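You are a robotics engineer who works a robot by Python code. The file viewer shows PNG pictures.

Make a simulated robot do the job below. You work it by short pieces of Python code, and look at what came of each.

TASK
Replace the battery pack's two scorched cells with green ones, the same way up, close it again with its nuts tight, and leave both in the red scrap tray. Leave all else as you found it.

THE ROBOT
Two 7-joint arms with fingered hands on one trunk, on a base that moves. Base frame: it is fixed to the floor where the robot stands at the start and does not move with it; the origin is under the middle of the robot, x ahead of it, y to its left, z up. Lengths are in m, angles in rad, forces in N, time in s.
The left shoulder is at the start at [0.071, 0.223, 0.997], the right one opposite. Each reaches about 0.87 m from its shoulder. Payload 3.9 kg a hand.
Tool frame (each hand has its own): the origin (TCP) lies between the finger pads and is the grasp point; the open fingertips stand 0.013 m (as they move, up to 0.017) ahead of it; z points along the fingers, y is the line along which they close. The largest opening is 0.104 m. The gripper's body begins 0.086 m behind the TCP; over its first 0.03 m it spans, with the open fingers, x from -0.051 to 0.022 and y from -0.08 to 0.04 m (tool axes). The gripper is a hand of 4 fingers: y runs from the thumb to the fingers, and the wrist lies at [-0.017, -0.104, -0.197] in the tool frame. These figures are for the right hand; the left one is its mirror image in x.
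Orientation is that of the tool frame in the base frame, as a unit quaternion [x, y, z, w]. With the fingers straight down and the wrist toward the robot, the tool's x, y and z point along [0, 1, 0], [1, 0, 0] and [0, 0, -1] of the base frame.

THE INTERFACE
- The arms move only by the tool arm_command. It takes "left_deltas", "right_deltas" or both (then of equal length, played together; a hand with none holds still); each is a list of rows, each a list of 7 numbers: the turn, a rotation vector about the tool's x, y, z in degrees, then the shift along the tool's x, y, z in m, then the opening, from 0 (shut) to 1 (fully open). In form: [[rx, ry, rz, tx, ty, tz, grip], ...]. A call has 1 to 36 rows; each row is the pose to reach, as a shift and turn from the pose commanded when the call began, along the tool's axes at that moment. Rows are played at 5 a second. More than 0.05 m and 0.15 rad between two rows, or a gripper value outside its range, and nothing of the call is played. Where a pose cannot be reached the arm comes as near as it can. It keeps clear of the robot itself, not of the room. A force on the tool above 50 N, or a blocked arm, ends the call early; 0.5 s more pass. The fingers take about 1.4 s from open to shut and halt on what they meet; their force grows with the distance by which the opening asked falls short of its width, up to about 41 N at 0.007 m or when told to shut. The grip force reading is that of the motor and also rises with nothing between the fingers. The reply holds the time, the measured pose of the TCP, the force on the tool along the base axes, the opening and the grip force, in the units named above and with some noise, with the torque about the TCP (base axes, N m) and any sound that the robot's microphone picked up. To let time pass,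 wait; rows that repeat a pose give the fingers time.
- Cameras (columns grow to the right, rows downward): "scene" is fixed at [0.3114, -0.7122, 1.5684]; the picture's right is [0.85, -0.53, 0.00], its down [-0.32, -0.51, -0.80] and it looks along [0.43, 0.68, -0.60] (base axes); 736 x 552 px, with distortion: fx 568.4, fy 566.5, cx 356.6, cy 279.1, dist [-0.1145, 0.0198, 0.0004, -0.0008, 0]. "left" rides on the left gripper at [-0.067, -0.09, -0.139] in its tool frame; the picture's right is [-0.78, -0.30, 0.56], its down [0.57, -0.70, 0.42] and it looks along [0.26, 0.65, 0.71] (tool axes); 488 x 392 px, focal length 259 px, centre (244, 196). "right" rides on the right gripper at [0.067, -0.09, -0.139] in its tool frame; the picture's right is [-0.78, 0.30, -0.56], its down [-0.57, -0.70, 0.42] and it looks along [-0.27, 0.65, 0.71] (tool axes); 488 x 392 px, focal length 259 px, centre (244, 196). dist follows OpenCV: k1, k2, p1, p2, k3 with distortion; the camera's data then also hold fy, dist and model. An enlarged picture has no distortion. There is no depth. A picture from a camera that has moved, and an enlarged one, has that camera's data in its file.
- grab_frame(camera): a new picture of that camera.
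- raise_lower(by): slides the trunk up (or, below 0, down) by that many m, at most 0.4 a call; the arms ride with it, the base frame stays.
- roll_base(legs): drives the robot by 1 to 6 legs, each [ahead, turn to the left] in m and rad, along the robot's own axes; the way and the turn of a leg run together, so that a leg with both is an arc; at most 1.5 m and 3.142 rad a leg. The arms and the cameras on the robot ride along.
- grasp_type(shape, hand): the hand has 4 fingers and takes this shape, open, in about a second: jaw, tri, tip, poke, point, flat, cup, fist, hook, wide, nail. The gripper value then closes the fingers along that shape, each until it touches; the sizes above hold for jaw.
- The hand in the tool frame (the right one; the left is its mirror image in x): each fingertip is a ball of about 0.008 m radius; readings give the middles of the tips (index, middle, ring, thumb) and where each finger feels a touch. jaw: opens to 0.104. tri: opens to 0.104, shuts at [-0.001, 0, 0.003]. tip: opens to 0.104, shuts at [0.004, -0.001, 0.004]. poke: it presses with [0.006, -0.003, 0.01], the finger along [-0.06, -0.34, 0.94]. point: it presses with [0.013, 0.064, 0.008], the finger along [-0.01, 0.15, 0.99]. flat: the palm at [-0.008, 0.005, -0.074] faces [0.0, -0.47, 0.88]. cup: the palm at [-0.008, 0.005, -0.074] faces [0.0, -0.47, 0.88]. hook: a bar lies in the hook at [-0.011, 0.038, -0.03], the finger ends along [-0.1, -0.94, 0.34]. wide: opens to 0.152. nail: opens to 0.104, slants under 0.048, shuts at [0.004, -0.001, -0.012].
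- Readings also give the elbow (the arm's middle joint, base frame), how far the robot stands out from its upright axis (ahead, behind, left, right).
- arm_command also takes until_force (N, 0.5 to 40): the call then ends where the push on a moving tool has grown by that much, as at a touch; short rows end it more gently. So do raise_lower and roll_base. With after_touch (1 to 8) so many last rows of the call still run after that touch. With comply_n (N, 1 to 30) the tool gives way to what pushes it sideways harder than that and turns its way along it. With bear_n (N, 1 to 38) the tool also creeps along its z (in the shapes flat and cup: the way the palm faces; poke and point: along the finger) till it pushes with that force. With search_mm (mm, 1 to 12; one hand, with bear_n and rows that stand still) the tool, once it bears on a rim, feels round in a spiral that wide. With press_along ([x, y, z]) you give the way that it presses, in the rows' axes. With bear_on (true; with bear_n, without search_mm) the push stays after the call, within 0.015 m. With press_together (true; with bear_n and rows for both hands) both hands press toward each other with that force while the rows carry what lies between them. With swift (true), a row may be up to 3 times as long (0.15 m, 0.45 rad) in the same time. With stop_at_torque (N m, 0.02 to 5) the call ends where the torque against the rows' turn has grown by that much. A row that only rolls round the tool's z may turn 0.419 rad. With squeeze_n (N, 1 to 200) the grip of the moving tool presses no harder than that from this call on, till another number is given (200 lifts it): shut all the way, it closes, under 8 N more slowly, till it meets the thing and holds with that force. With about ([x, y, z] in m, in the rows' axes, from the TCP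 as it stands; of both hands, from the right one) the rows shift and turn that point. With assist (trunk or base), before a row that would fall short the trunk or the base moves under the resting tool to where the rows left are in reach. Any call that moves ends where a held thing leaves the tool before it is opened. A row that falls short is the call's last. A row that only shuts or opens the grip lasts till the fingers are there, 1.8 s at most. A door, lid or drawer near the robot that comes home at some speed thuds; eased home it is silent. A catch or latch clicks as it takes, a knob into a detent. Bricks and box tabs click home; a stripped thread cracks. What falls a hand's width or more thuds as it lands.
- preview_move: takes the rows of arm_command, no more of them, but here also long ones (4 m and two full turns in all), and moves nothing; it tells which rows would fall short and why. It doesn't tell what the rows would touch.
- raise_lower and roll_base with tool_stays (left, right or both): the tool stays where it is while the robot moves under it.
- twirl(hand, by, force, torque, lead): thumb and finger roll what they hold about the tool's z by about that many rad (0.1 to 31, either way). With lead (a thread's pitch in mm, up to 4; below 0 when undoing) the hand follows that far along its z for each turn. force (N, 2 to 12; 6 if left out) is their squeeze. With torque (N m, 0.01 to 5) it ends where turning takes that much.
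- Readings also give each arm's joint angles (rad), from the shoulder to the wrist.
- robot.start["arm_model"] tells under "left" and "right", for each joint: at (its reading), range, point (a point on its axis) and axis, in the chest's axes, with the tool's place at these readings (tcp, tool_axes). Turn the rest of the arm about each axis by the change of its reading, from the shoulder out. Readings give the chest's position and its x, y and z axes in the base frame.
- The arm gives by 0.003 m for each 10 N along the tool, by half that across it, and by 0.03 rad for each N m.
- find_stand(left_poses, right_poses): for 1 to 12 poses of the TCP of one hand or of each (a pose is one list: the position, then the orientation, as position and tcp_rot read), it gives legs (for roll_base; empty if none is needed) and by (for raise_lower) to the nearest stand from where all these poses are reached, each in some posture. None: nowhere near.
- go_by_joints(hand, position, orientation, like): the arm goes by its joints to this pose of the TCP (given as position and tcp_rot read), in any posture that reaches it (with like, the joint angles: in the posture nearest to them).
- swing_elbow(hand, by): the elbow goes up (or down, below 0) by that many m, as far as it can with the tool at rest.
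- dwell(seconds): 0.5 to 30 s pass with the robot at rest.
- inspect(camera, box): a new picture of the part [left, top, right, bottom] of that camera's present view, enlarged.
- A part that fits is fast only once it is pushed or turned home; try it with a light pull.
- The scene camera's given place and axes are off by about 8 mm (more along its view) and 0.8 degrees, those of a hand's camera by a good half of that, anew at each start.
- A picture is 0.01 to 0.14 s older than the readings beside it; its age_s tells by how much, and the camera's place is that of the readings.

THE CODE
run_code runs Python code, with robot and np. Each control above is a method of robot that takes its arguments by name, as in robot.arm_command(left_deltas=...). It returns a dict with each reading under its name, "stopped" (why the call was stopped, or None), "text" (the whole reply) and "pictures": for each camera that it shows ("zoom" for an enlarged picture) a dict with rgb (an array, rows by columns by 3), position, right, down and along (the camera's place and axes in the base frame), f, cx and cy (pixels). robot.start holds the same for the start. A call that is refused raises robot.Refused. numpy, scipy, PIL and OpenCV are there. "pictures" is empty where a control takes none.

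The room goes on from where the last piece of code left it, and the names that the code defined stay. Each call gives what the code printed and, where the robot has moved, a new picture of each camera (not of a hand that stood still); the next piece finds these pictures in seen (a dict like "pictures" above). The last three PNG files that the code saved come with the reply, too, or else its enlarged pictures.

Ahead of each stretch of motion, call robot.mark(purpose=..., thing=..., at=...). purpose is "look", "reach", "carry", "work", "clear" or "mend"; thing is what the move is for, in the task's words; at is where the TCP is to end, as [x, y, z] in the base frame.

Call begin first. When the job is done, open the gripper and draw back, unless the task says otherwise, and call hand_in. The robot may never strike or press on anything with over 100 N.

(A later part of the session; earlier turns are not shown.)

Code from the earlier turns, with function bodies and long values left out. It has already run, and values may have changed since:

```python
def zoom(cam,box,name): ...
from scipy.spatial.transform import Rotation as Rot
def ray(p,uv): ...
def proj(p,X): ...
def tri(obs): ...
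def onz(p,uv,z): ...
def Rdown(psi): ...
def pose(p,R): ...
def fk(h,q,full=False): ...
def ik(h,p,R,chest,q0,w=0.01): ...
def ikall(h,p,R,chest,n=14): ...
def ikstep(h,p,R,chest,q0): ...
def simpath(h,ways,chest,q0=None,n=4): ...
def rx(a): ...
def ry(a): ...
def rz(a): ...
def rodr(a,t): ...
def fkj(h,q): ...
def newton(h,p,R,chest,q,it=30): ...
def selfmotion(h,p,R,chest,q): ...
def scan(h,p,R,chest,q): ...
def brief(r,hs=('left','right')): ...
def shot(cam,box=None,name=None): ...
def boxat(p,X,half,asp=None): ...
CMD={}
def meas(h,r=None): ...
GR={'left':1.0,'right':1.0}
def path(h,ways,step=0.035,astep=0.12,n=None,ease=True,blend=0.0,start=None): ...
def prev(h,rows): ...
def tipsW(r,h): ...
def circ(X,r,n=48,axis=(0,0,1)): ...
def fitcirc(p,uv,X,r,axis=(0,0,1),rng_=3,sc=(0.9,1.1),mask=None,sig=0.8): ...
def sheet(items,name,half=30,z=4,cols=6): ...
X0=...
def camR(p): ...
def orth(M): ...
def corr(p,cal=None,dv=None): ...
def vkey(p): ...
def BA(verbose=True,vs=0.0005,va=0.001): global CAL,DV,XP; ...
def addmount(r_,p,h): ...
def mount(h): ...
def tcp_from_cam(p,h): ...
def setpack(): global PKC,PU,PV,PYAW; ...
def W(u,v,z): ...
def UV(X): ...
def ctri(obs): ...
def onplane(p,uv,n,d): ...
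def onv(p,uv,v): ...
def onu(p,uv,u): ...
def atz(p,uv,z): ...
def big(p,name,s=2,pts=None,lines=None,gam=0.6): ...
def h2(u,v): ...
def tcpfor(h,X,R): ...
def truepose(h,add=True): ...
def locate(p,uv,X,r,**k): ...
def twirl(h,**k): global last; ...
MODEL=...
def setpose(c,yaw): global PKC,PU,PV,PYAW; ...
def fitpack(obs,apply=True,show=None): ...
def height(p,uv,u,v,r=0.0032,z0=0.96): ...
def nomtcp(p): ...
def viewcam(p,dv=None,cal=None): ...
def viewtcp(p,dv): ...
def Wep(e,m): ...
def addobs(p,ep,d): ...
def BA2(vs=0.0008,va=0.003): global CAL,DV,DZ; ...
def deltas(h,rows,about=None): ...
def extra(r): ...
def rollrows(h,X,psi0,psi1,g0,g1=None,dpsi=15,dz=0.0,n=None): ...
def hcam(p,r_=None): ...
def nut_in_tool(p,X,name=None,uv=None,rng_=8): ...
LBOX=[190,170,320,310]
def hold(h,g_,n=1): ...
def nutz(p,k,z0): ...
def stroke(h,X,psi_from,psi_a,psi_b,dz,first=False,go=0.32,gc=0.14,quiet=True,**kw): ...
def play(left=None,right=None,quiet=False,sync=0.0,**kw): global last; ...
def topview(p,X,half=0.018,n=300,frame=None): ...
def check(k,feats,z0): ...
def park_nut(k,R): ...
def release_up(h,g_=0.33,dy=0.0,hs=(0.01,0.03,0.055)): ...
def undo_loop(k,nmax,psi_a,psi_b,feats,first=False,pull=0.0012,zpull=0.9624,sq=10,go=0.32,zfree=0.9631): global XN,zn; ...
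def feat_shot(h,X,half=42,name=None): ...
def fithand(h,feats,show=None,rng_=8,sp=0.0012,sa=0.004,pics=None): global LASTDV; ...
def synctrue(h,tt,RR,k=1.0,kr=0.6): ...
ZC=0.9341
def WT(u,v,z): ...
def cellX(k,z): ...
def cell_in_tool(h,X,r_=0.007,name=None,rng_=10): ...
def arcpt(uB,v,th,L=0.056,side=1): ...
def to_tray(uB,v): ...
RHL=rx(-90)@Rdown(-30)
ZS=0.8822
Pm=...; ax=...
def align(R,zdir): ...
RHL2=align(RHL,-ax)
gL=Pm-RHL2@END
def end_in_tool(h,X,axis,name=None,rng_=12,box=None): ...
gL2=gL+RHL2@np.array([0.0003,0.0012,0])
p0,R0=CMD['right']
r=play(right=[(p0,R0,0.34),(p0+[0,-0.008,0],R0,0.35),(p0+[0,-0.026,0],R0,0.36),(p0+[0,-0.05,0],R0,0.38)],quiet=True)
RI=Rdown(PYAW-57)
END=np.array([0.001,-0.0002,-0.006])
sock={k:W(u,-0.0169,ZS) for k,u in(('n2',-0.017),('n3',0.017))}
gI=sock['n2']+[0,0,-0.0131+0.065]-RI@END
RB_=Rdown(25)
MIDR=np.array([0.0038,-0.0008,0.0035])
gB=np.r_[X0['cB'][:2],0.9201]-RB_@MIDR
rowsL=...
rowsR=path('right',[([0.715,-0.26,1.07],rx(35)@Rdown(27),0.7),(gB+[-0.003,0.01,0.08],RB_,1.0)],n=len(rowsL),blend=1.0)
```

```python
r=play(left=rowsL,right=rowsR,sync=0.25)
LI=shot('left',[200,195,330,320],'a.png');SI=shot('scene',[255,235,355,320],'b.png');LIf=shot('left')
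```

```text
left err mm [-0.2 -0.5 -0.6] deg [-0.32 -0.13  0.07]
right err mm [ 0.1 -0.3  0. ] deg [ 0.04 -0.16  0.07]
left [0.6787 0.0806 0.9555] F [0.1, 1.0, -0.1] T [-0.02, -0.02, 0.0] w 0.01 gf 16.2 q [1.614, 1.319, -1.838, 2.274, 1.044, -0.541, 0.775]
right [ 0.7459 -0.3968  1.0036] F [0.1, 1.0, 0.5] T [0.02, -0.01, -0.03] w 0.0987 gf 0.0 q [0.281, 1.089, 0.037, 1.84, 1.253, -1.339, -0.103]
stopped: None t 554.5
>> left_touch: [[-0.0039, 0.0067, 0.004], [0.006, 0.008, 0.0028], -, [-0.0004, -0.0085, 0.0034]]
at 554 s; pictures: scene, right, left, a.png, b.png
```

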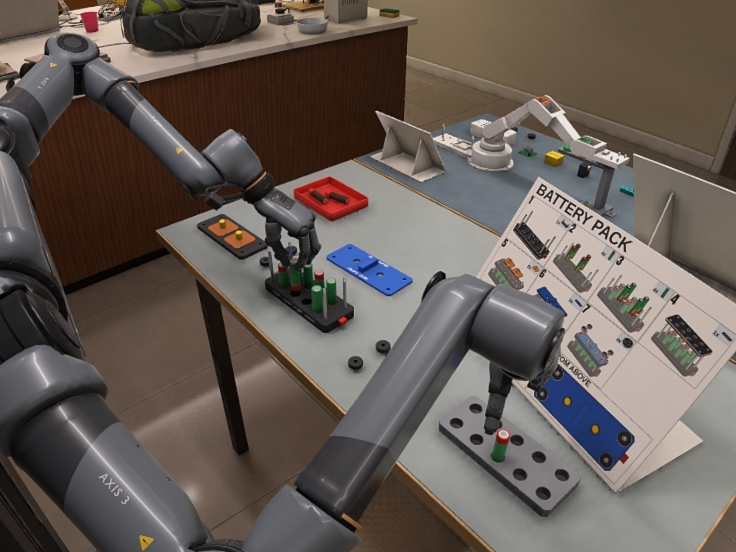

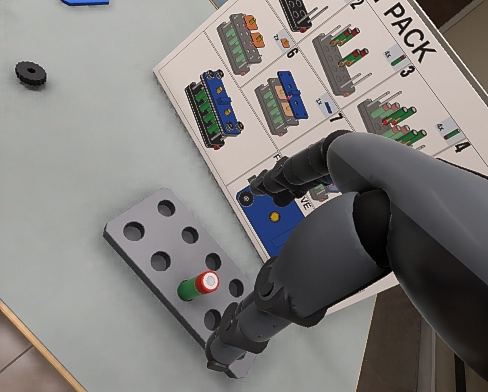

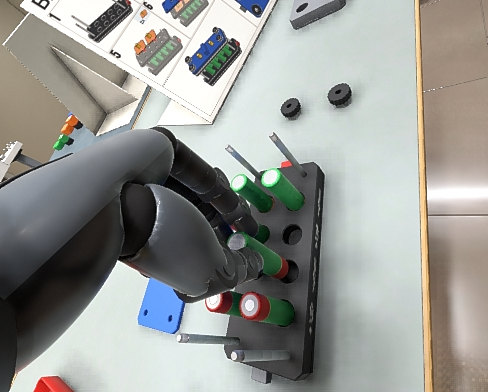

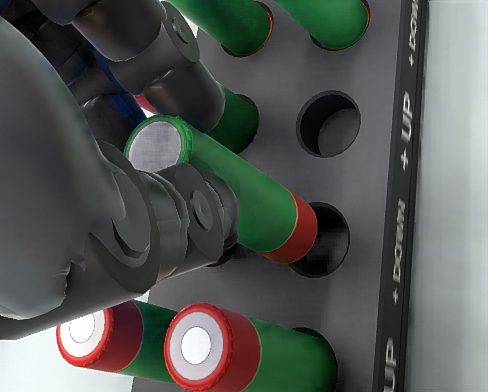

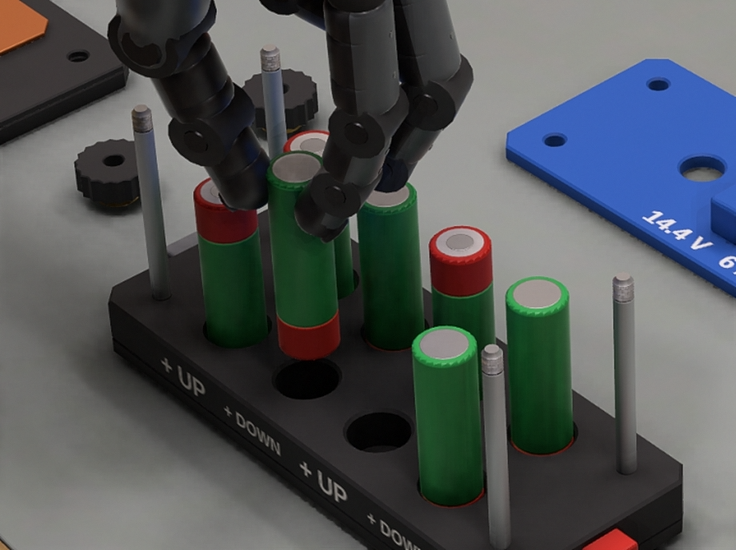

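```python
MODEL['kn3']=(0.017,-0.0169,ZS,0.0094);MODEL['kn2']=(-0.017,-0.0169,ZS,0.0094)
tt,RR=fithand('left',['cn1','cn4','cf4','kn3'],show='c.png')
qL=viewcam(LI,LASTDV);qS=corr(SI)
def fitpoint(obs,X,r_,axis,rng_=6):
    items=[];O=[]
    for p,q,uv,mask in obs:
        c,rr,Q=fitcirc(q,proj(q,X) if uv is None else uv,X,r_,axis=axis,rng_=rng_,sc=(0.99,1.01),mask=mask);items.append((p,c,Q));O.append((q,c))
    P,e=tri(O);return P,np.round(np.array(e)*1000,2),items
dirmask=lambda d,th=0.0:(lambda E:E@(np.array(d)/np.linalg.norm(d))>th)
X=tt+RR@END
top,e,i1=fitpoint([(LI,qL,(160,146),dirmask((0.1,-1),-0.5)),(SI,qS,(297,166),None)],X,0.007,(0,0,1));print('top',UV(top),e)
band,e,i2=fitpoint([(LI,qL,(265,221),dirmask((0.88,0.47),0.05)),(SI,qS,(309,308),dirmask((0,1),0.1))],top-[0,0,0.052],0.009,(0,0,1),rng_=5);print('band',UV(band),e,np.linalg.norm(top-band))
sheet(i1+i2,'a.png',half=55,z=3,cols=4)
a=(band-top)/np.linalg.norm(band-top);foot=top+a*0.065;print('axis tilt deg',np.degrees(a[:2]),'foot',UV(foot),'foot-socket mm',((foot-sock['n2'])*1000).round(1))
```

```text
true tcp [0.679  0.0802 0.956 ] - cmd mm [ 0.2 -0.8  0. ] deg [-0.42 -0.18  0.02] - reading [ 0.3 -0.4  0.5] res mm [ 0.06 -0.   -0.21  0.3   0.04 -0.59  0.06  0.06]
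top [-0.0153 -0.0155  0.9597] [0.09 0.09]
band [-0.0168 -0.0151  0.908 ] [0.19 0.19] 0.051782850430184255
axis tilt deg [0.1039 1.7925] foot [-0.0172 -0.015   0.8948] foot-socket mm [ 1.8  0.6 12.6]
at 554 s; pictures: c.png, a.png
```

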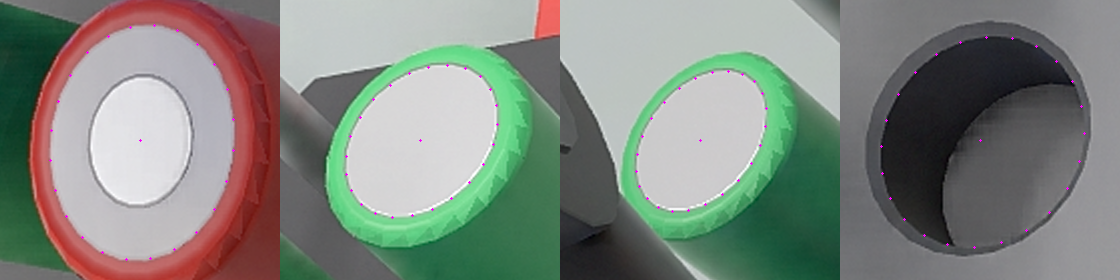

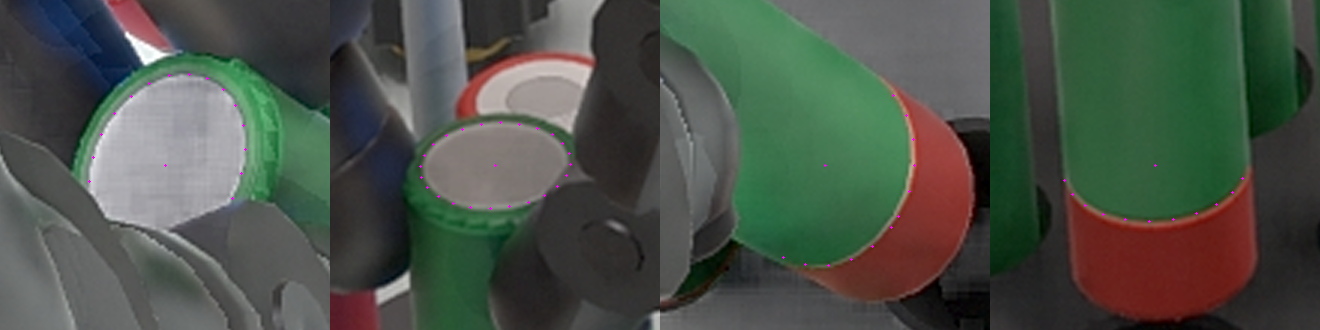

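```python
def insert_rows(h,top,a,S,over=0.002):
    p,R=CMD[h];c=np.cross(a,[0,0,-1.]);D=Rot.from_rotvec(c).as_matrix()
    foot=top+a*0.065;R2=D@R;pz=lambda z:np.r_[S[:2],z]+D@(p-foot)
    zs=[max(foot[2]-0.006,ZS+0.004),ZS+0.001,ZS-0.003,ZS-0.0075,0.8691+0.001,0.8691-over*0.5,0.8691-over]
    return [(pz(z),R2,GR[h]) for z in zs]
rows=insert_rows('left',top,a,sock['n2'])
r=play(left=rows,until_force=3)
SI=shot('scene',[255,235,355,320],'b.png');LI=shot('left',[200,195,330,320],'a.png')
print(height(SI,proj(corr(SI),W(-0.017,-0.017,ZC)),-0.017,-0.017,r=0.007,z0=ZC))
```

```text
left err mm [1.1 0.8 2.6] deg [-0.16 -0.14  0.07]
left [0.6783 0.0831 0.9309] F [-0.2, 0.0, 0.6] T [-0.02, 0.03, 0.03] w 0.0099 gf 16.5 q [1.52, 1.312, -1.834, 2.248, 0.932, -0.487, 0.817]
stopped: None t 556.2
>> left_touch: [[-0.0037, 0.0077, 0.0037], [0.0069, 0.0079, 0.0033], -, [0.0, -0.0078, 0.0028]]
[-0.0169 -0.0169  0.9353]
at 556 s; pictures: scene, left, b.png, a.png
```

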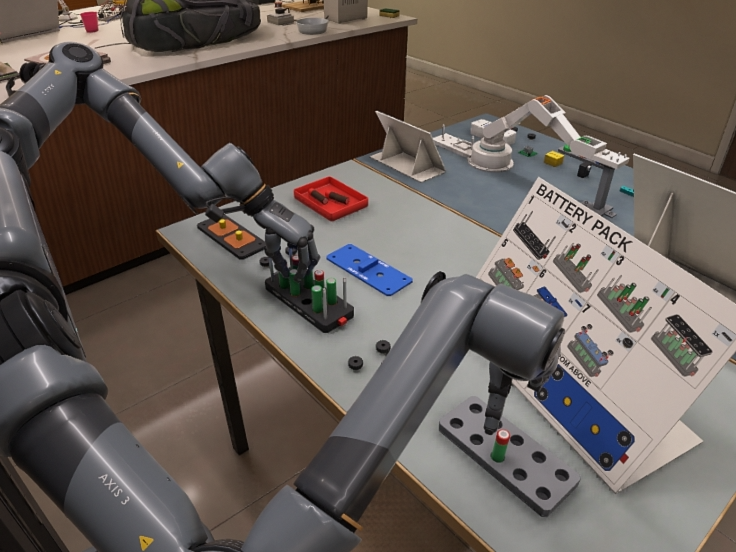

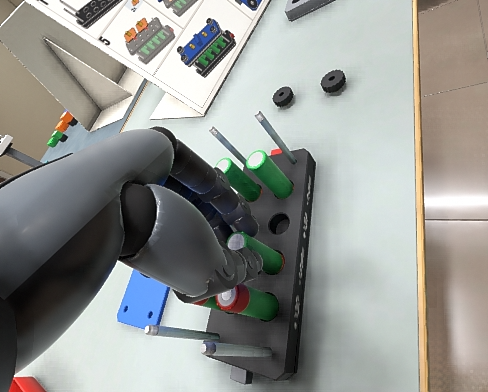

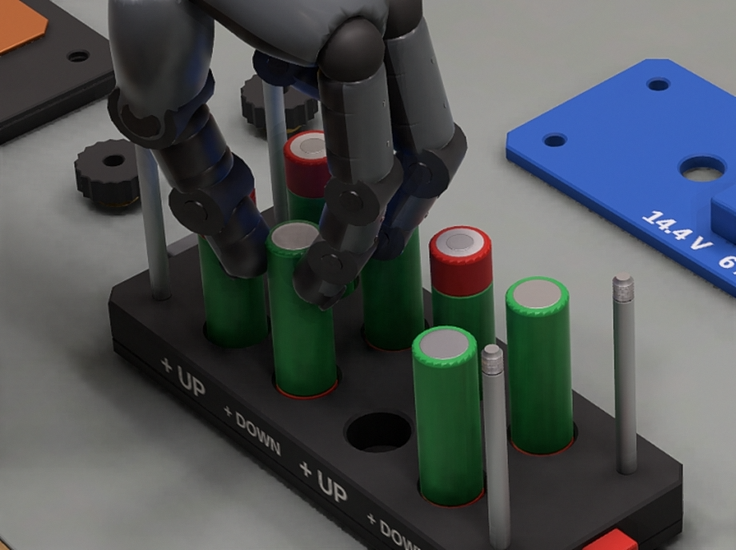

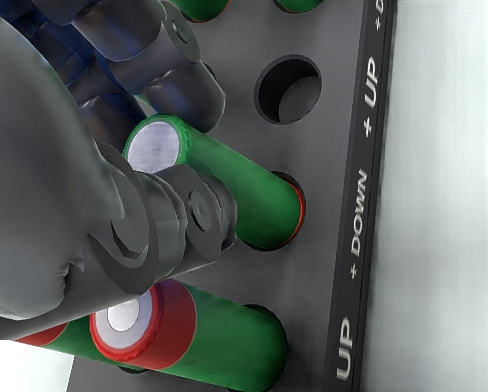

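```python
p0,R0=CMD['left']
r=play(left=[(p0-[0,0,0.0008],R0,0.0),(p0-[0,0,0.0016],R0,0.0)],until_force=2.5)
p0,R0=CMD['left']
robot.mark(purpose='clear',thing='green cell',at=(p0+[0,0,0.05]).tolist())
r=play(left=[(p0,R0,0.175),(p0+[0,0,0.008],R0,0.175),(p0+[0,0,0.024],R0,0.18),(p0+[0,0.002,0.05],R0,0.25)],quiet=True)
SI=shot('scene',[255,235,355,320],'b.png')
q=corr(SI);X=W(-0.017,-0.017,ZC);c,rr,Q=fitcirc(q,proj(q,X),X,0.007,rng_=5);print(UV(onz(q,c,ZC)))
LI=shot('left',[220,210,350,335],'a.png');ql=hcam(LI);c2,rr,Q=fitcirc(ql,proj(ql,X),X,0.007,rng_=8);print(UV(tri([(q,c),(ql,c2)])[0]))
```

```text
left err mm [0.7 0.6 4.1] deg [-0.12 -0.25  0.07]
left [0.6779 0.0829 0.9308] F [-0.8, -1.5, 0.5] T [0.0, 0.0, -0.01] w 0.0098 gf 16.6 q [1.518, 1.312, -1.833, 2.25, 0.93, -0.49, 0.819]
stopped: stopped in row 2 (left hand): the force on the tool changed by as much as was asked; the commanded pose now lies on the row's line, as far along as the tool got t 557.4
>> left_touch: [[-0.0043, 0.0071, 0.0044], [0.0071, 0.0091, 0.0034], -, [0.0005, -0.0079, 0.0027]]
>> stopped in row 2 (left hand): the force on the tool changed by as much as was asked; the commanded pose now lies on the row's line, as far along as the tool got
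[-0.0167 -0.017   0.9341]
[-0.0162 -0.0177  0.9344]
at 559 s; pictures: scene, left, b.png, a.png
```

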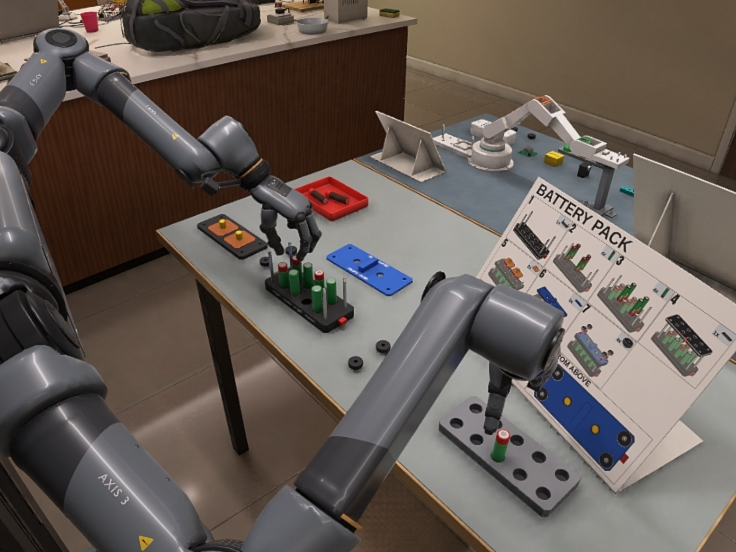

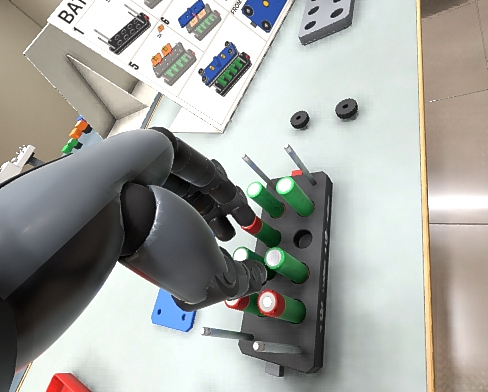

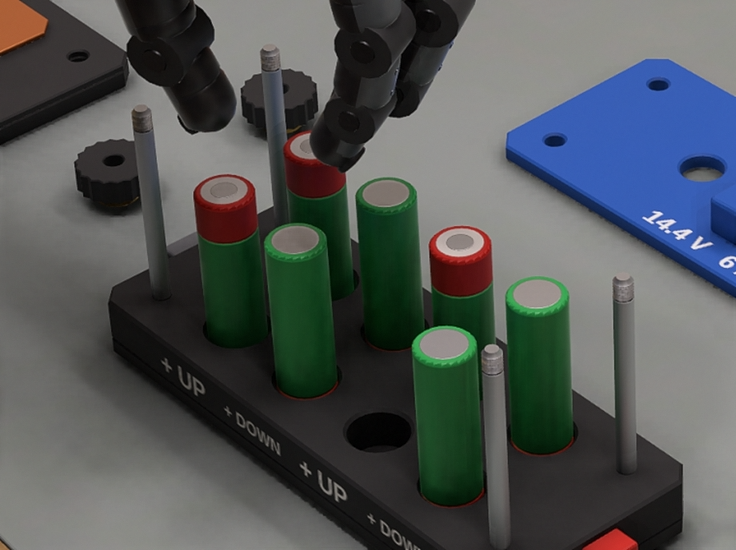

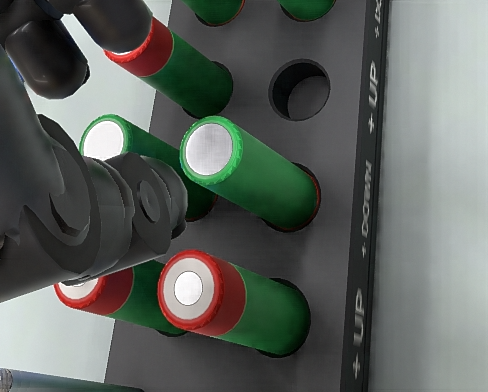

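```python
MODEL['cn2']=(-0.0167,-0.017,ZC,0.007)
gB=np.r_[X0['cB'][:2],0.9206]-RB_@MIDR
robot.mark(purpose='reach',thing='green cell',at=gB.tolist())
r=robot.grasp_type(shape='tip',hand='right');GR['right']=1.0;last=r
rowsL=path('left',[([0.672,0.13,1.0],RI,0.4),([0.665,0.27,1.0],Rdown(-42),0.85)],step=0.03,blend=0.8)
rowsR=path('right',[(gB+[0,0,0.05],RB_,0.35),(gB+[0,0,0.03],RB_,0.28)],n=len(rowsL),blend=0.5)
r=play(left=rowsL,right=rowsR+rowsR[-1:]);print(r['right_fingertips'])
tt,RR=fithand('right',[(X0['cB'],0.007),(X0['n1'],0.0098),(X0['f1'],0.0098),(X0['f2'],0.0098)],show='a.png')
```

```text
left err mm [0.3 1.4 1.1] deg [-0.36 -0.04  0.01]
right err mm [ 1.8  2.7 -0.5] deg [ 0.04 -0.16  0.07]
left [0.6653 0.2714 1.0011] F [0.6, 0.0, 0.2] T [-0.02, 0.0, -0.02] w 0.0886 gf 0.1 q [1.651, 1.861, -1.782, 2.297, 1.766, -0.627, -0.072]
right [ 0.7506 -0.4038  0.9536] F [0.3, 0.2, 0.0] T [0.01, 0.04, -0.01] w 0.029 gf 0.0 q [0.232, 1.042, -0.002, 1.791, 1.208, -1.253, -0.164]
stopped: None t 562.5
[[0.0092, 0.0211, 0.0043], [-0.0105, -0.0026, -0.046], [-0.0291, -0.0071, -0.0533], [-0.0002, -0.0242, 0.0027]]
true tcp [ 0.7495 -0.4037  0.9535] - cmd mm [ 0.7  2.7 -0.6] deg [ 0.04 -0.14  0.13] - reading [-1.1  0.1 -0.1] res mm [-0.01 -0.   -0.06 -0.01 -0.01  0.01  0.07 -0.01]
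at 562 s; pictures: scene, right, left, a.png
```

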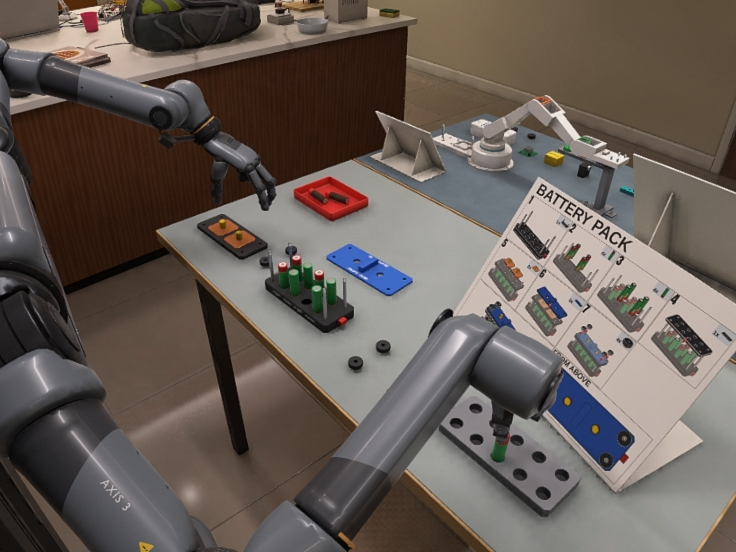

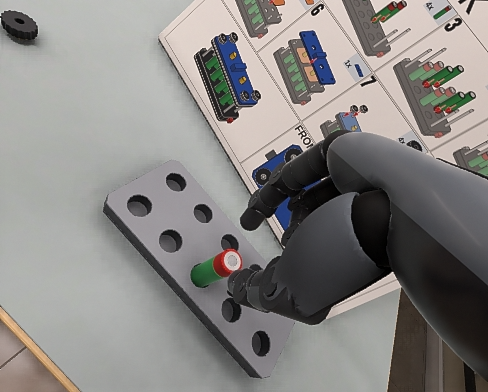

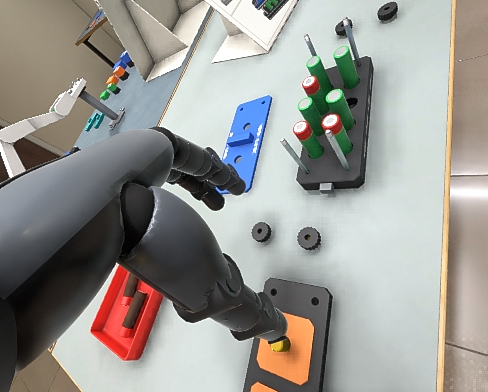

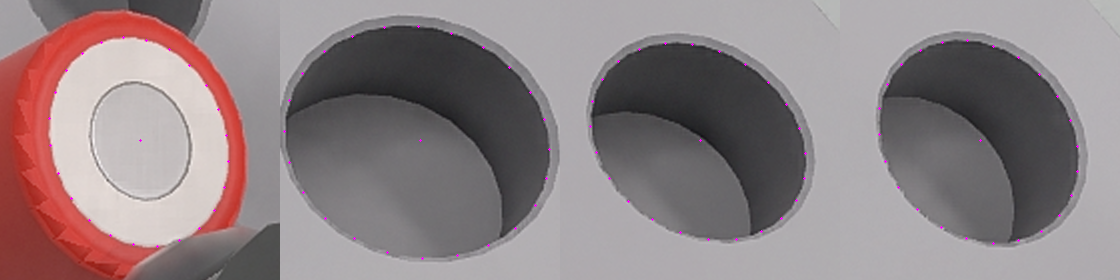

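```python
synctrue('right',tt,RR,k=0.75,kr=0.0)
r=play(right=path('right',[(gB+[0,0,0.016],RB_,0.28),(gB,RB_,0.28)],n=5));print(r['right_fingertips'])
P=cell_in_tool('right',X0['cB'],name='c.png')
tt,RR=fithand('right',[(X0['cB'],0.007),(X0['n1'],0.0098),(X0['f1'],0.0098),(X0['f2'],0.0098)]);print(RR.T@(X0['cB']-tt))
```

```text
right err mm [ 0.3 -0.  -1.5] deg [ 0.04 -0.16  0.07]
right [ 0.7491 -0.4065  0.9226] F [0.1, -0.3, 0.5] T [-0.07, -0.02, -0.03] w 0.0286 gf 0.0 q [0.201, 1.012, -0.024, 1.766, 1.182, -1.203, -0.197]
stopped: None t 563.8
[[0.0093, 0.022, 0.0036], [-0.0105, -0.0026, -0.046], [-0.0291, -0.0071, -0.0533], [-0.0002, -0.0242, 0.0027]]
cell top px [307.  208.1] r 6.90 off mm [-0.1  0.1  0. ] in tool [ 4.3 -1.2 -8. ]
true tcp [ 0.7482 -0.4064  0.9233] - cmd mm [-0.5  0.  -0.8] deg [ 0.02 -0.12  0.17] - reading [-0.9  0.1  0.7] res mm [ 0.03 -0.01 -0.09 -0.02  0.    0.02  0.06  0.01]
[ 0.0036 -0.0003 -0.0067]
at 564 s; pictures: scene, right, c.png
```

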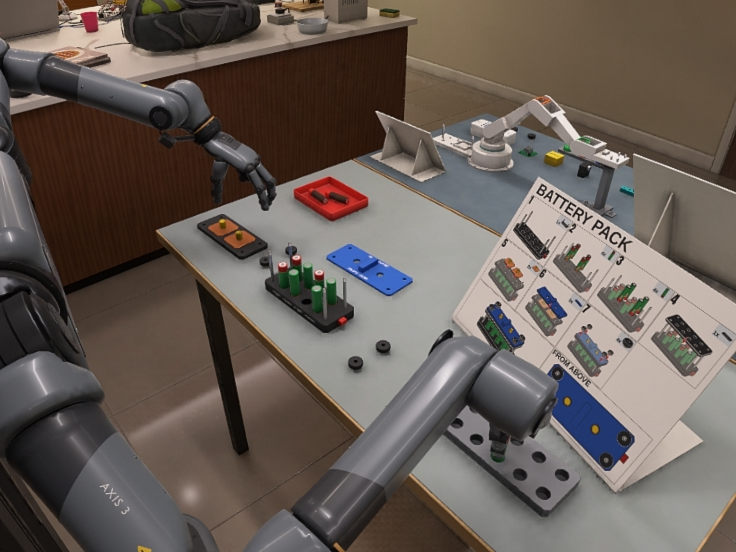

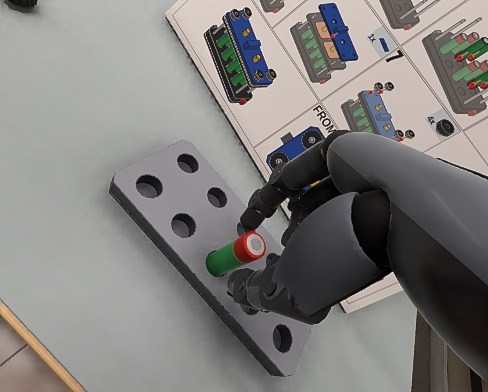

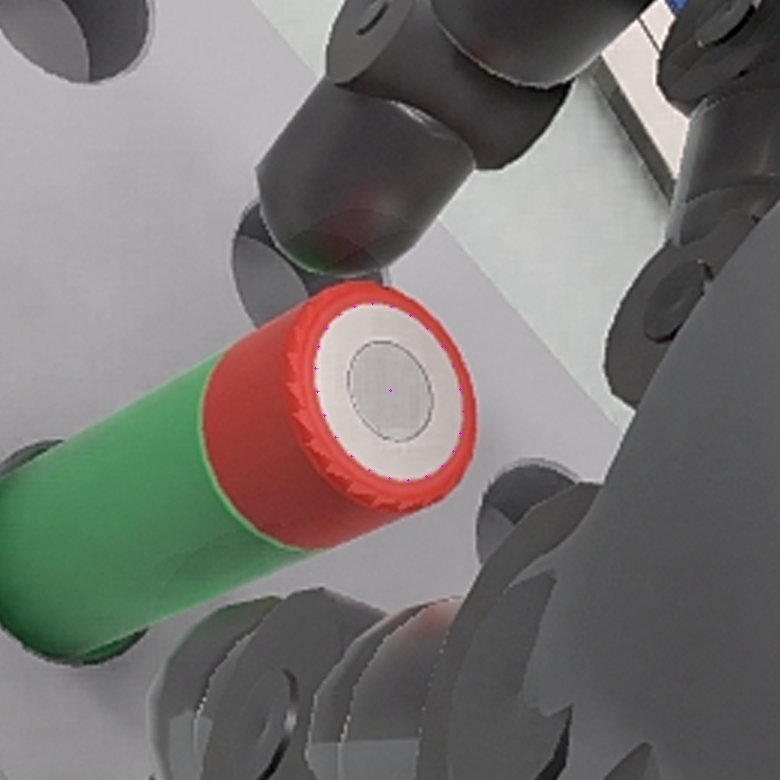

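```python
r=play(right=hold('right',0.0),squeeze_n=12);print(r['right_fingertips'])
P=cell_in_tool('right',X0['cB'])
RJ=Rdown(PYAW+45-15);ENDR=np.array([0.0036,-0.0008,-0.007]);gJ=sock['n3']+[0,0,-0.0131+0.065]-RJ@ENDR
robot.mark(purpose='carry',thing='green cell',at=gJ.tolist())
p0=CMD['right'][0]
r=play(right=path('right',[(p0+[0,0,0.022],RB_,None)],n=4),until_force=3)
P=cell_in_tool('right',X0['cB']+[0,0,0.022],name='c.png')
rows=path('right',[(p0+[0,0.005,0.06],RB_,None),([0.715,-0.2,1.035],Rdown(32),None),(gJ+[0,-0.02,0.11],RJ,None),(gJ+[0,0,0.085],RJ,None),(gJ+[0,0,0.028],RJ,None)],step=0.028,blend=0.6)
t=robot.preview_move(right_deltas=deltas('right',rows))['text'];print(len(rows),t,r['right_gripper_force'])
```

```text
right err mm [ 0.5  0.1 -1.5] deg [ 0.04 -0.16  0.07]
right [ 0.7493 -0.4064  0.9226] F [-0.3, 0.3, -0.4] T [0.04, 0.02, -0.01] w 0.0141 gf 12.0 q [0.201, 1.012, -0.024, 1.766, 1.182, -1.203, -0.197]
stopped: None t 565.3
>> left_mean force: [0.19, 0.02, 0.1]
>> right_mean force: [0.31, -0.08, -0.16]
>> right_touch: [[0.006, 0.0103, 0.0036], -, -, [0.001, -0.0075, 0.0036]]
[[0.0075, 0.0153, 0.0047], [-0.0106, -0.0032, -0.0504], [-0.0296, -0.0074, -0.0585], [-0.0021, -0.0132, 0.0016]]
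cell top px [313.2 202.3] r 6.70 off mm [2.6 0.2 0. ] in tool [ 3.2  1.1 -8. ]
right err mm [ 1.5 -0.7  0.1] deg [ 0.07 -0.32  0.07]
right [ 0.7503 -0.4072  0.9462] F [-0.1, 0.6, -0.2] T [0.01, 0.0, 0.01] w 0.014 gf 11.9 q [0.222, 1.035, -0.005, 1.782, 1.204, -1.239, -0.178]
stopped: None t 566.6
>> right_touch: [[0.0063, 0.0102, 0.0047], -, -, [0.0003, -0.0077, 0.0025]]
cell top px [310.6 204.9] r 7.31 off mm [ 4.1 -1.   0. ] in tool [ 2.4  1.7 -5.7]
22 every row is in reach
right fingertips at the last pose, as now bent (base frame): [[0.694, 0.061, 0.952], [0.694, 0.036, 1.013], [0.704, 0.019, 1.02], [0.679, 0.036, 0.954]] 11.9
at 567 s; pictures: scene, right, c.png
```

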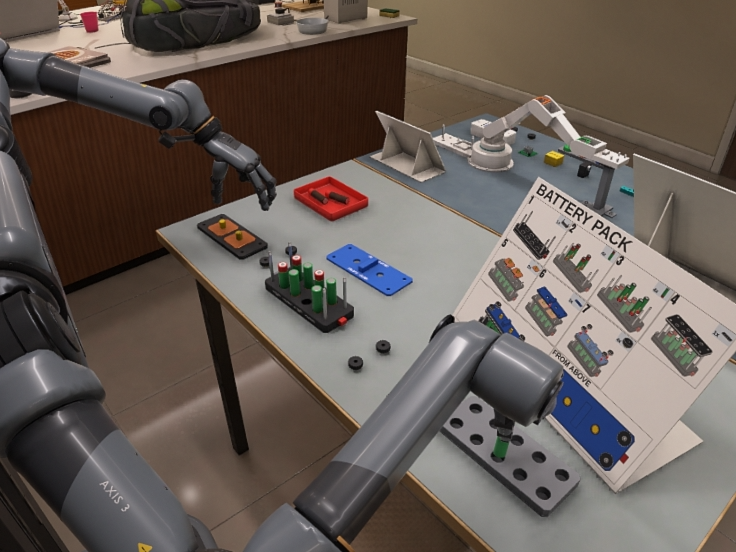

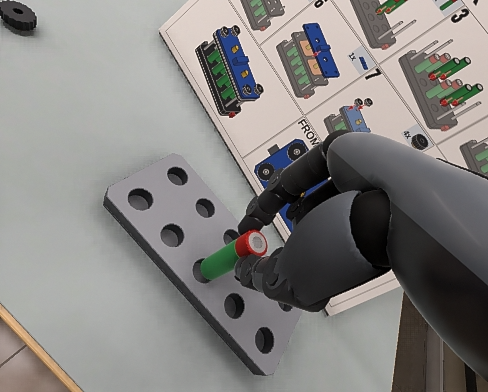

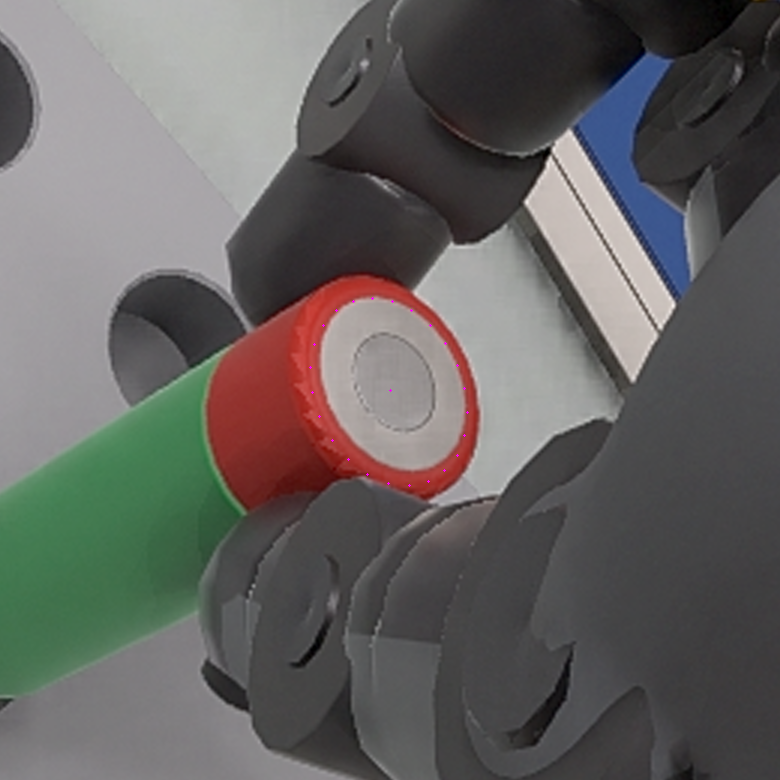

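```python
ENDR=np.array([0.0029,0.0012,-0.007]);gJ=sock['n3']+[0,0,-0.0131+0.065]-RJ@ENDR
rows=path('right',[(p0+[0,0.005,0.06],RB_,None),([0.715,-0.2,1.035],Rdown(32),None),(gJ+[0,-0.02,0.11],RJ,None),(gJ+[0,0,0.085],RJ,None),(gJ+[0,0,0.028],RJ,None)],step=0.028,blend=0.6)
r=play(right=rows,sync=0.25)
RI_=shot('right',[158,195,288,320],'a.png');SI=shot('scene',[265,240,365,325],'b.png');LI=shot('left',[295,45,395,140],'c.png')
```

```text
right err mm [-1.3 -0.9  1.9] deg [ 0.32 -0.4  -0.27]
right [0.6853 0.0446 0.957 ] F [-0.3, -0.5, -0.7] T [-0.01, 0.02, 0.0] w 0.0167 gf 11.7 q [0.77, 0.569, -0.881, 2.063, 0.651, -1.374, 0.614]
stopped: None t 571.4
>> right_touch: [[0.0066, 0.0087, 0.0031], -, -, [0.0015, -0.0072, 0.0021]]
at 571 s; pictures: scene, right, a.png, b.png, c.png
```

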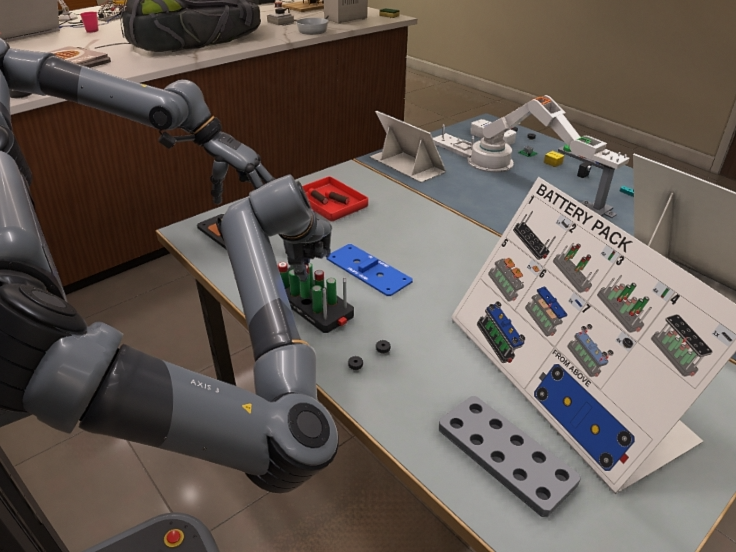

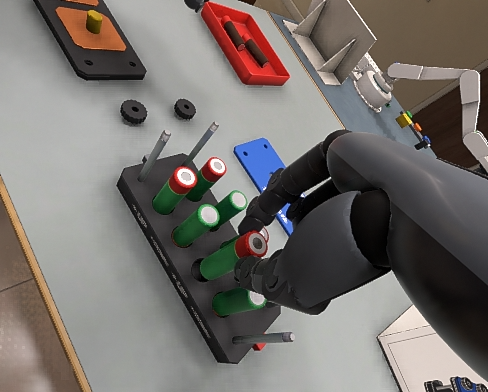

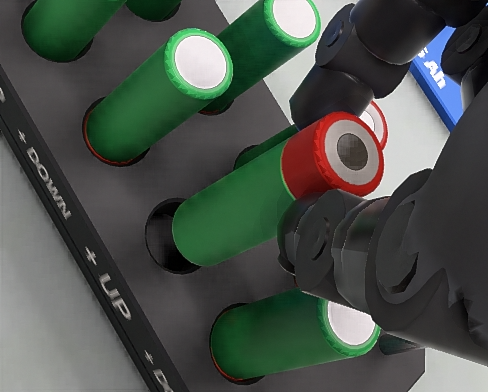

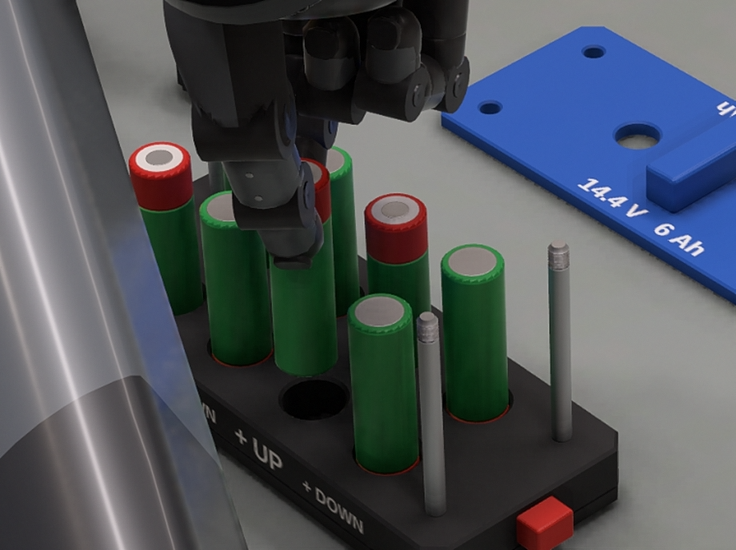

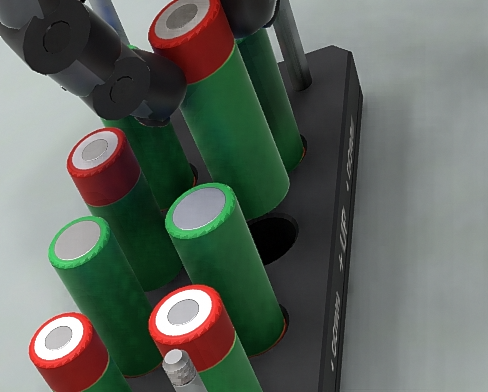

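```python
tt,RR=fithand('right',['cn1','cn2','cf1','cf2']);qR=viewcam(RI_,LASTDV)
fithand('left',['cn1','cn2','cf2','cf3']);qL=viewcam(LI,LASTDV);qS=corr(SI)
X=tt+RR@ENDR
top,e,i1=fitpoint([(RI_,qR,(351,150),None),(LI,qL,(181,15),dirmask((0,1),-0.5))],X,0.007,(0,0,1),rng_=4);print('top',UV(top),e)
X=top-[0,0,0.064]
ft,e,i2=fitpoint([(RI_,qR,(199,232),dirmask((-0.88,0.47),0.1)),(SI,qS,(306,358),dirmask((0,1),0.2)),(LI,qL,(256,187),dirmask((0.7,0.7),0.5))],X,0.0086,(0,0,1),rng_=5);print('foot',UV(ft),e,np.linalg.norm(top-ft))
sheet(i1+i2,'a.png',half=55,z=3,cols=3)
a=(ft-top)/np.linalg.norm(ft-top);foot=top+a*0.065;print('axis tilt deg',np.degrees(a[:2]),'foot',UV(foot),'foot-socket mm',((foot-sock['n3'])*1000).round(1))
```

```text
true tcp [0.6857 0.0445 0.9573] - cmd mm [-0.6 -0.8  1.7] deg [ 0.27 -0.36 -0.1 ] - reading [ 0.4 -0.1  0.3] res mm [-0.   -0.05  0.07  0.02 -0.08 -0.03  0.02  0.06]
true tcp [0.665  0.2708 1.002 ] - cmd mm [0.  0.8 2. ] deg [-0.34  0.17 -0.13] - reading [-0.5 -0.6  0.8] res mm [-0.09  0.12  0.1  -0.13  0.07 -0.22 -0.08  0.22]
top [ 0.0181 -0.0179  0.9643] [0.17 0.17]
foot [ 0.0185 -0.0201  0.9004] [0.12 0.23 0.13] 0.06391930877339244
axis tilt deg [-1.8371 -0.628 ] foot [ 0.0185 -0.0201  0.8993] foot-socket mm [-2.9 -2.  17.1]
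at 571 s; pictures: a.png
```

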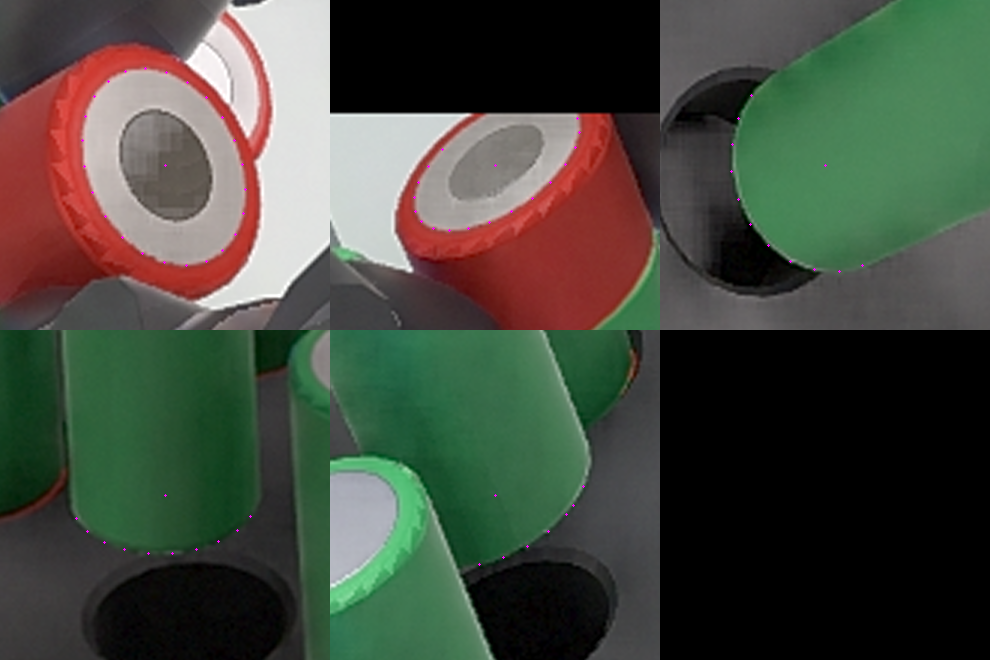

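```python
rows=insert_rows('right',top,a,sock['n3'])
p1,R1,_=rows[0];dz=(ZS+0.0035)-max(foot[2]-0.006,ZS+0.004)
r=play(right=[rows[0],(p1+[0,0,dz],R1,0.0)])
RI_=shot('right',[158,195,288,320]);SI=shot('scene',[265,240,365,325],'b.png');LI=shot('left',[295,45,395,140])
tt,RR=fithand('right',['cn1','cn2','cf1']);qR=viewcam(RI_,LASTDV)
fithand('left',['cn1','cn2','cf2','cf3']);qL=viewcam(LI,LASTDV);qS=corr(SI)
X=np.r_[sock['n3'][:2],ZS+0.0035+0.065]
top,e,i1=fitpoint([(RI_,qR,(351,150),None),(LI,qL,None,None)],X,0.007,(0,0,1),rng_=6);print('top',UV(top),e)
X=top-[0,0,0.064]
ft,e,i2=fitpoint([(RI_,qR,(199,232),dirmask((-0.88,0.47),0.1)),(SI,qS,None,dirmask((0,1),0.2))],X,0.0086,(0,0,1),rng_=5);print('foot',UV(ft),e,np.linalg.norm(top-ft))
sheet(i1+i2,'a.png',half=55,z=3,cols=4)
a=(ft-top)/np.linalg.norm(ft-top);foot=top+a*0.065;print('axis tilt deg',np.degrees(a[:2]),'foot',UV(foot),'foot-socket mm',((foot-sock['n3'])*1000).round(1))
```

```text
right err mm [-0.3 -0.4  0.7] deg [ 0.05 -0.24 -0.12]
right [0.6871 0.0463 0.9427] F [0.2, -0.3, -0.3] T [0.01, 0.02, 0.0] w 0.0163 gf 12.6 q [0.737, 0.572, -0.911, 2.061, 0.585, -1.325, 0.616]
stopped: None t 572.2
>> right_touch: [[0.0064, 0.0086, 0.0031], -, -, [0.0023, -0.008, 0.0037]]
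true tcp [0.6864 0.0459 0.9427] - cmd mm [-1.  -0.8  0.7] deg [ 0.02 -0.22 -0.03] - reading [-0.7 -0.4 -0. ] res mm [-0.01 -0.05  0.05  0.05 -0.04 -0.  ]
true tcp [0.665  0.2708 1.0022] - cmd mm [-0.   0.8  2.2] deg [-0.33  0.19 -0.14] - reading [-0.5 -0.5  1. ] res mm [-0.09  0.14  0.1  -0.16  0.07 -0.22 -0.08  0.21]
top [ 0.0168 -0.0177  0.9497] [0.13 0.13]
foot [ 0.0166 -0.0171  0.8856] [0.05 0.05] 0.064156616858659
axis tilt deg [0.4263 0.2766] foot [ 0.0166 -0.0171  0.8847] foot-socket mm [-0.3  0.3  2.5]
at 572 s; pictures: scene, right, b.png, a.png
```

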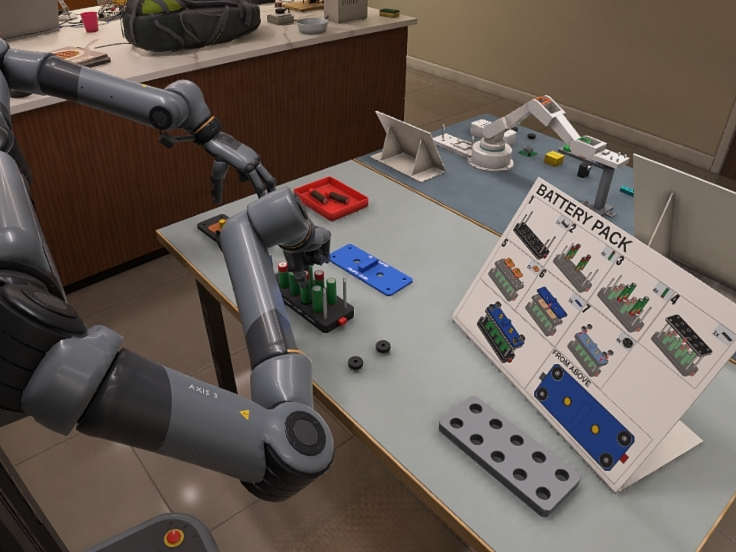

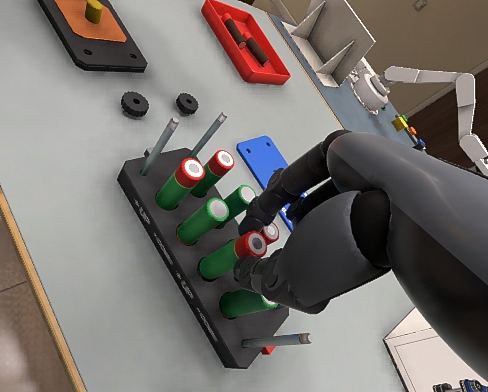

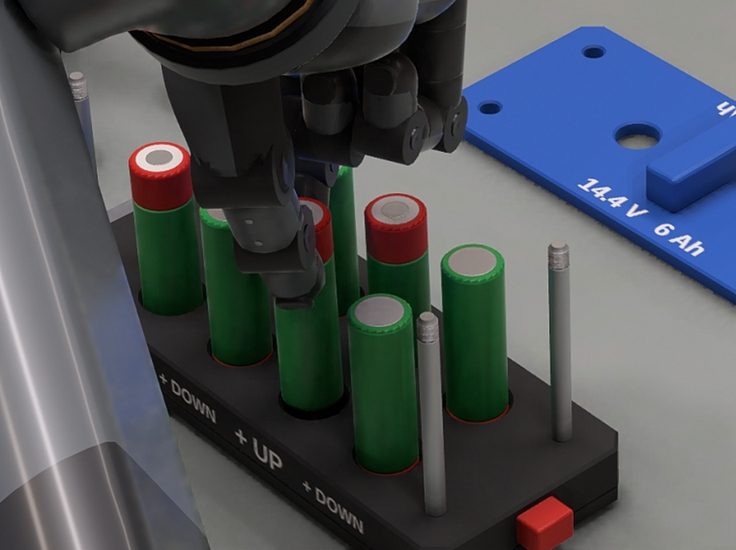

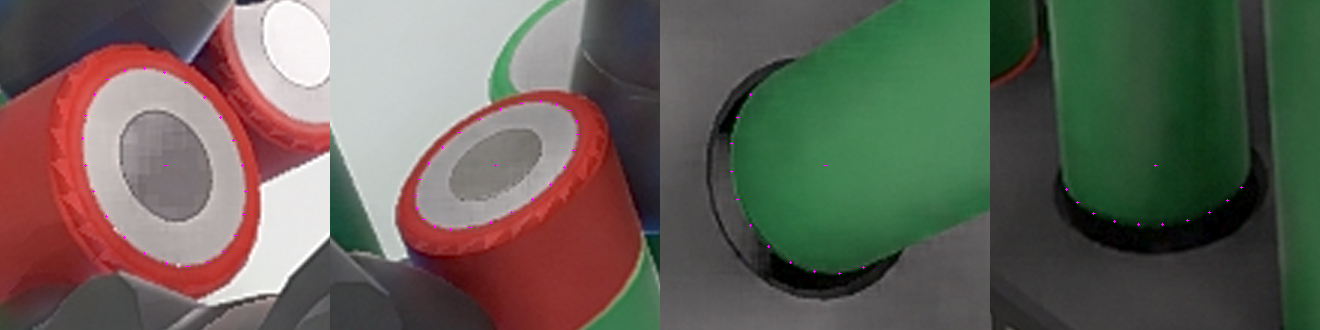

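```python
p0,R0=CMD['right']
r=play(right=[(p0+[0.0003,0,-z],R0,0.0) for z in (0.003,0.007,0.011,0.014,0.0157,0.0172,0.0185)],until_force=2.5)
RI_=shot('right',[158,195,288,320],'a.png');LI=shot('left',[295,45,395,140],'c.png')
fithand('left',['cn1','cn2','cf2','cf3']);qL=viewcam(LI,LASTDV)
X=W(0.017,-0.017,ZC);c,rr,Q=fitcirc(qL,proj(qL,X),X,0.007,rng_=8);print(UV(onz(qL,c,ZC)))
```

```text
right err mm [-0.2 -0.6  1.7] deg [ 0.05 -0.24 -0.12]
right [0.6875 0.0461 0.9252] F [-0.6, 0.1, 1.6] T [0.04, 0.0, 0.01] w 0.0162 gf 12.2 q [0.716, 0.569, -0.93, 2.04, 0.56, -1.29, 0.611]
stopped: stopped in row 7 (right hand): the force on the tool changed by as much as was asked; the commanded pose now lies on the row's line, as far along as the tool got t 574.3
>> right_touch: [[0.0065, 0.0085, 0.0031], -, -, [0.0014, -0.0075, 0.0031]]
>> stopped in row 7 (right hand): the force on the tool changed by as much as was asked; the commanded pose now lies on the row's line, as far along as the tool got
true tcp [0.6662 0.2697 1.0019] - cmd mm [ 1.2 -0.3  1.9] deg [-0.04  0.34 -0.35] - reading [ 1.  -1.6  0.7] res mm [-0.04  0.15 -0.07 -0.36 -0.25 -0.35  0.87  2.45]
[ 0.017  -0.0166  0.9341]
at 574 s; pictures: scene, right, a.png, c.png
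```

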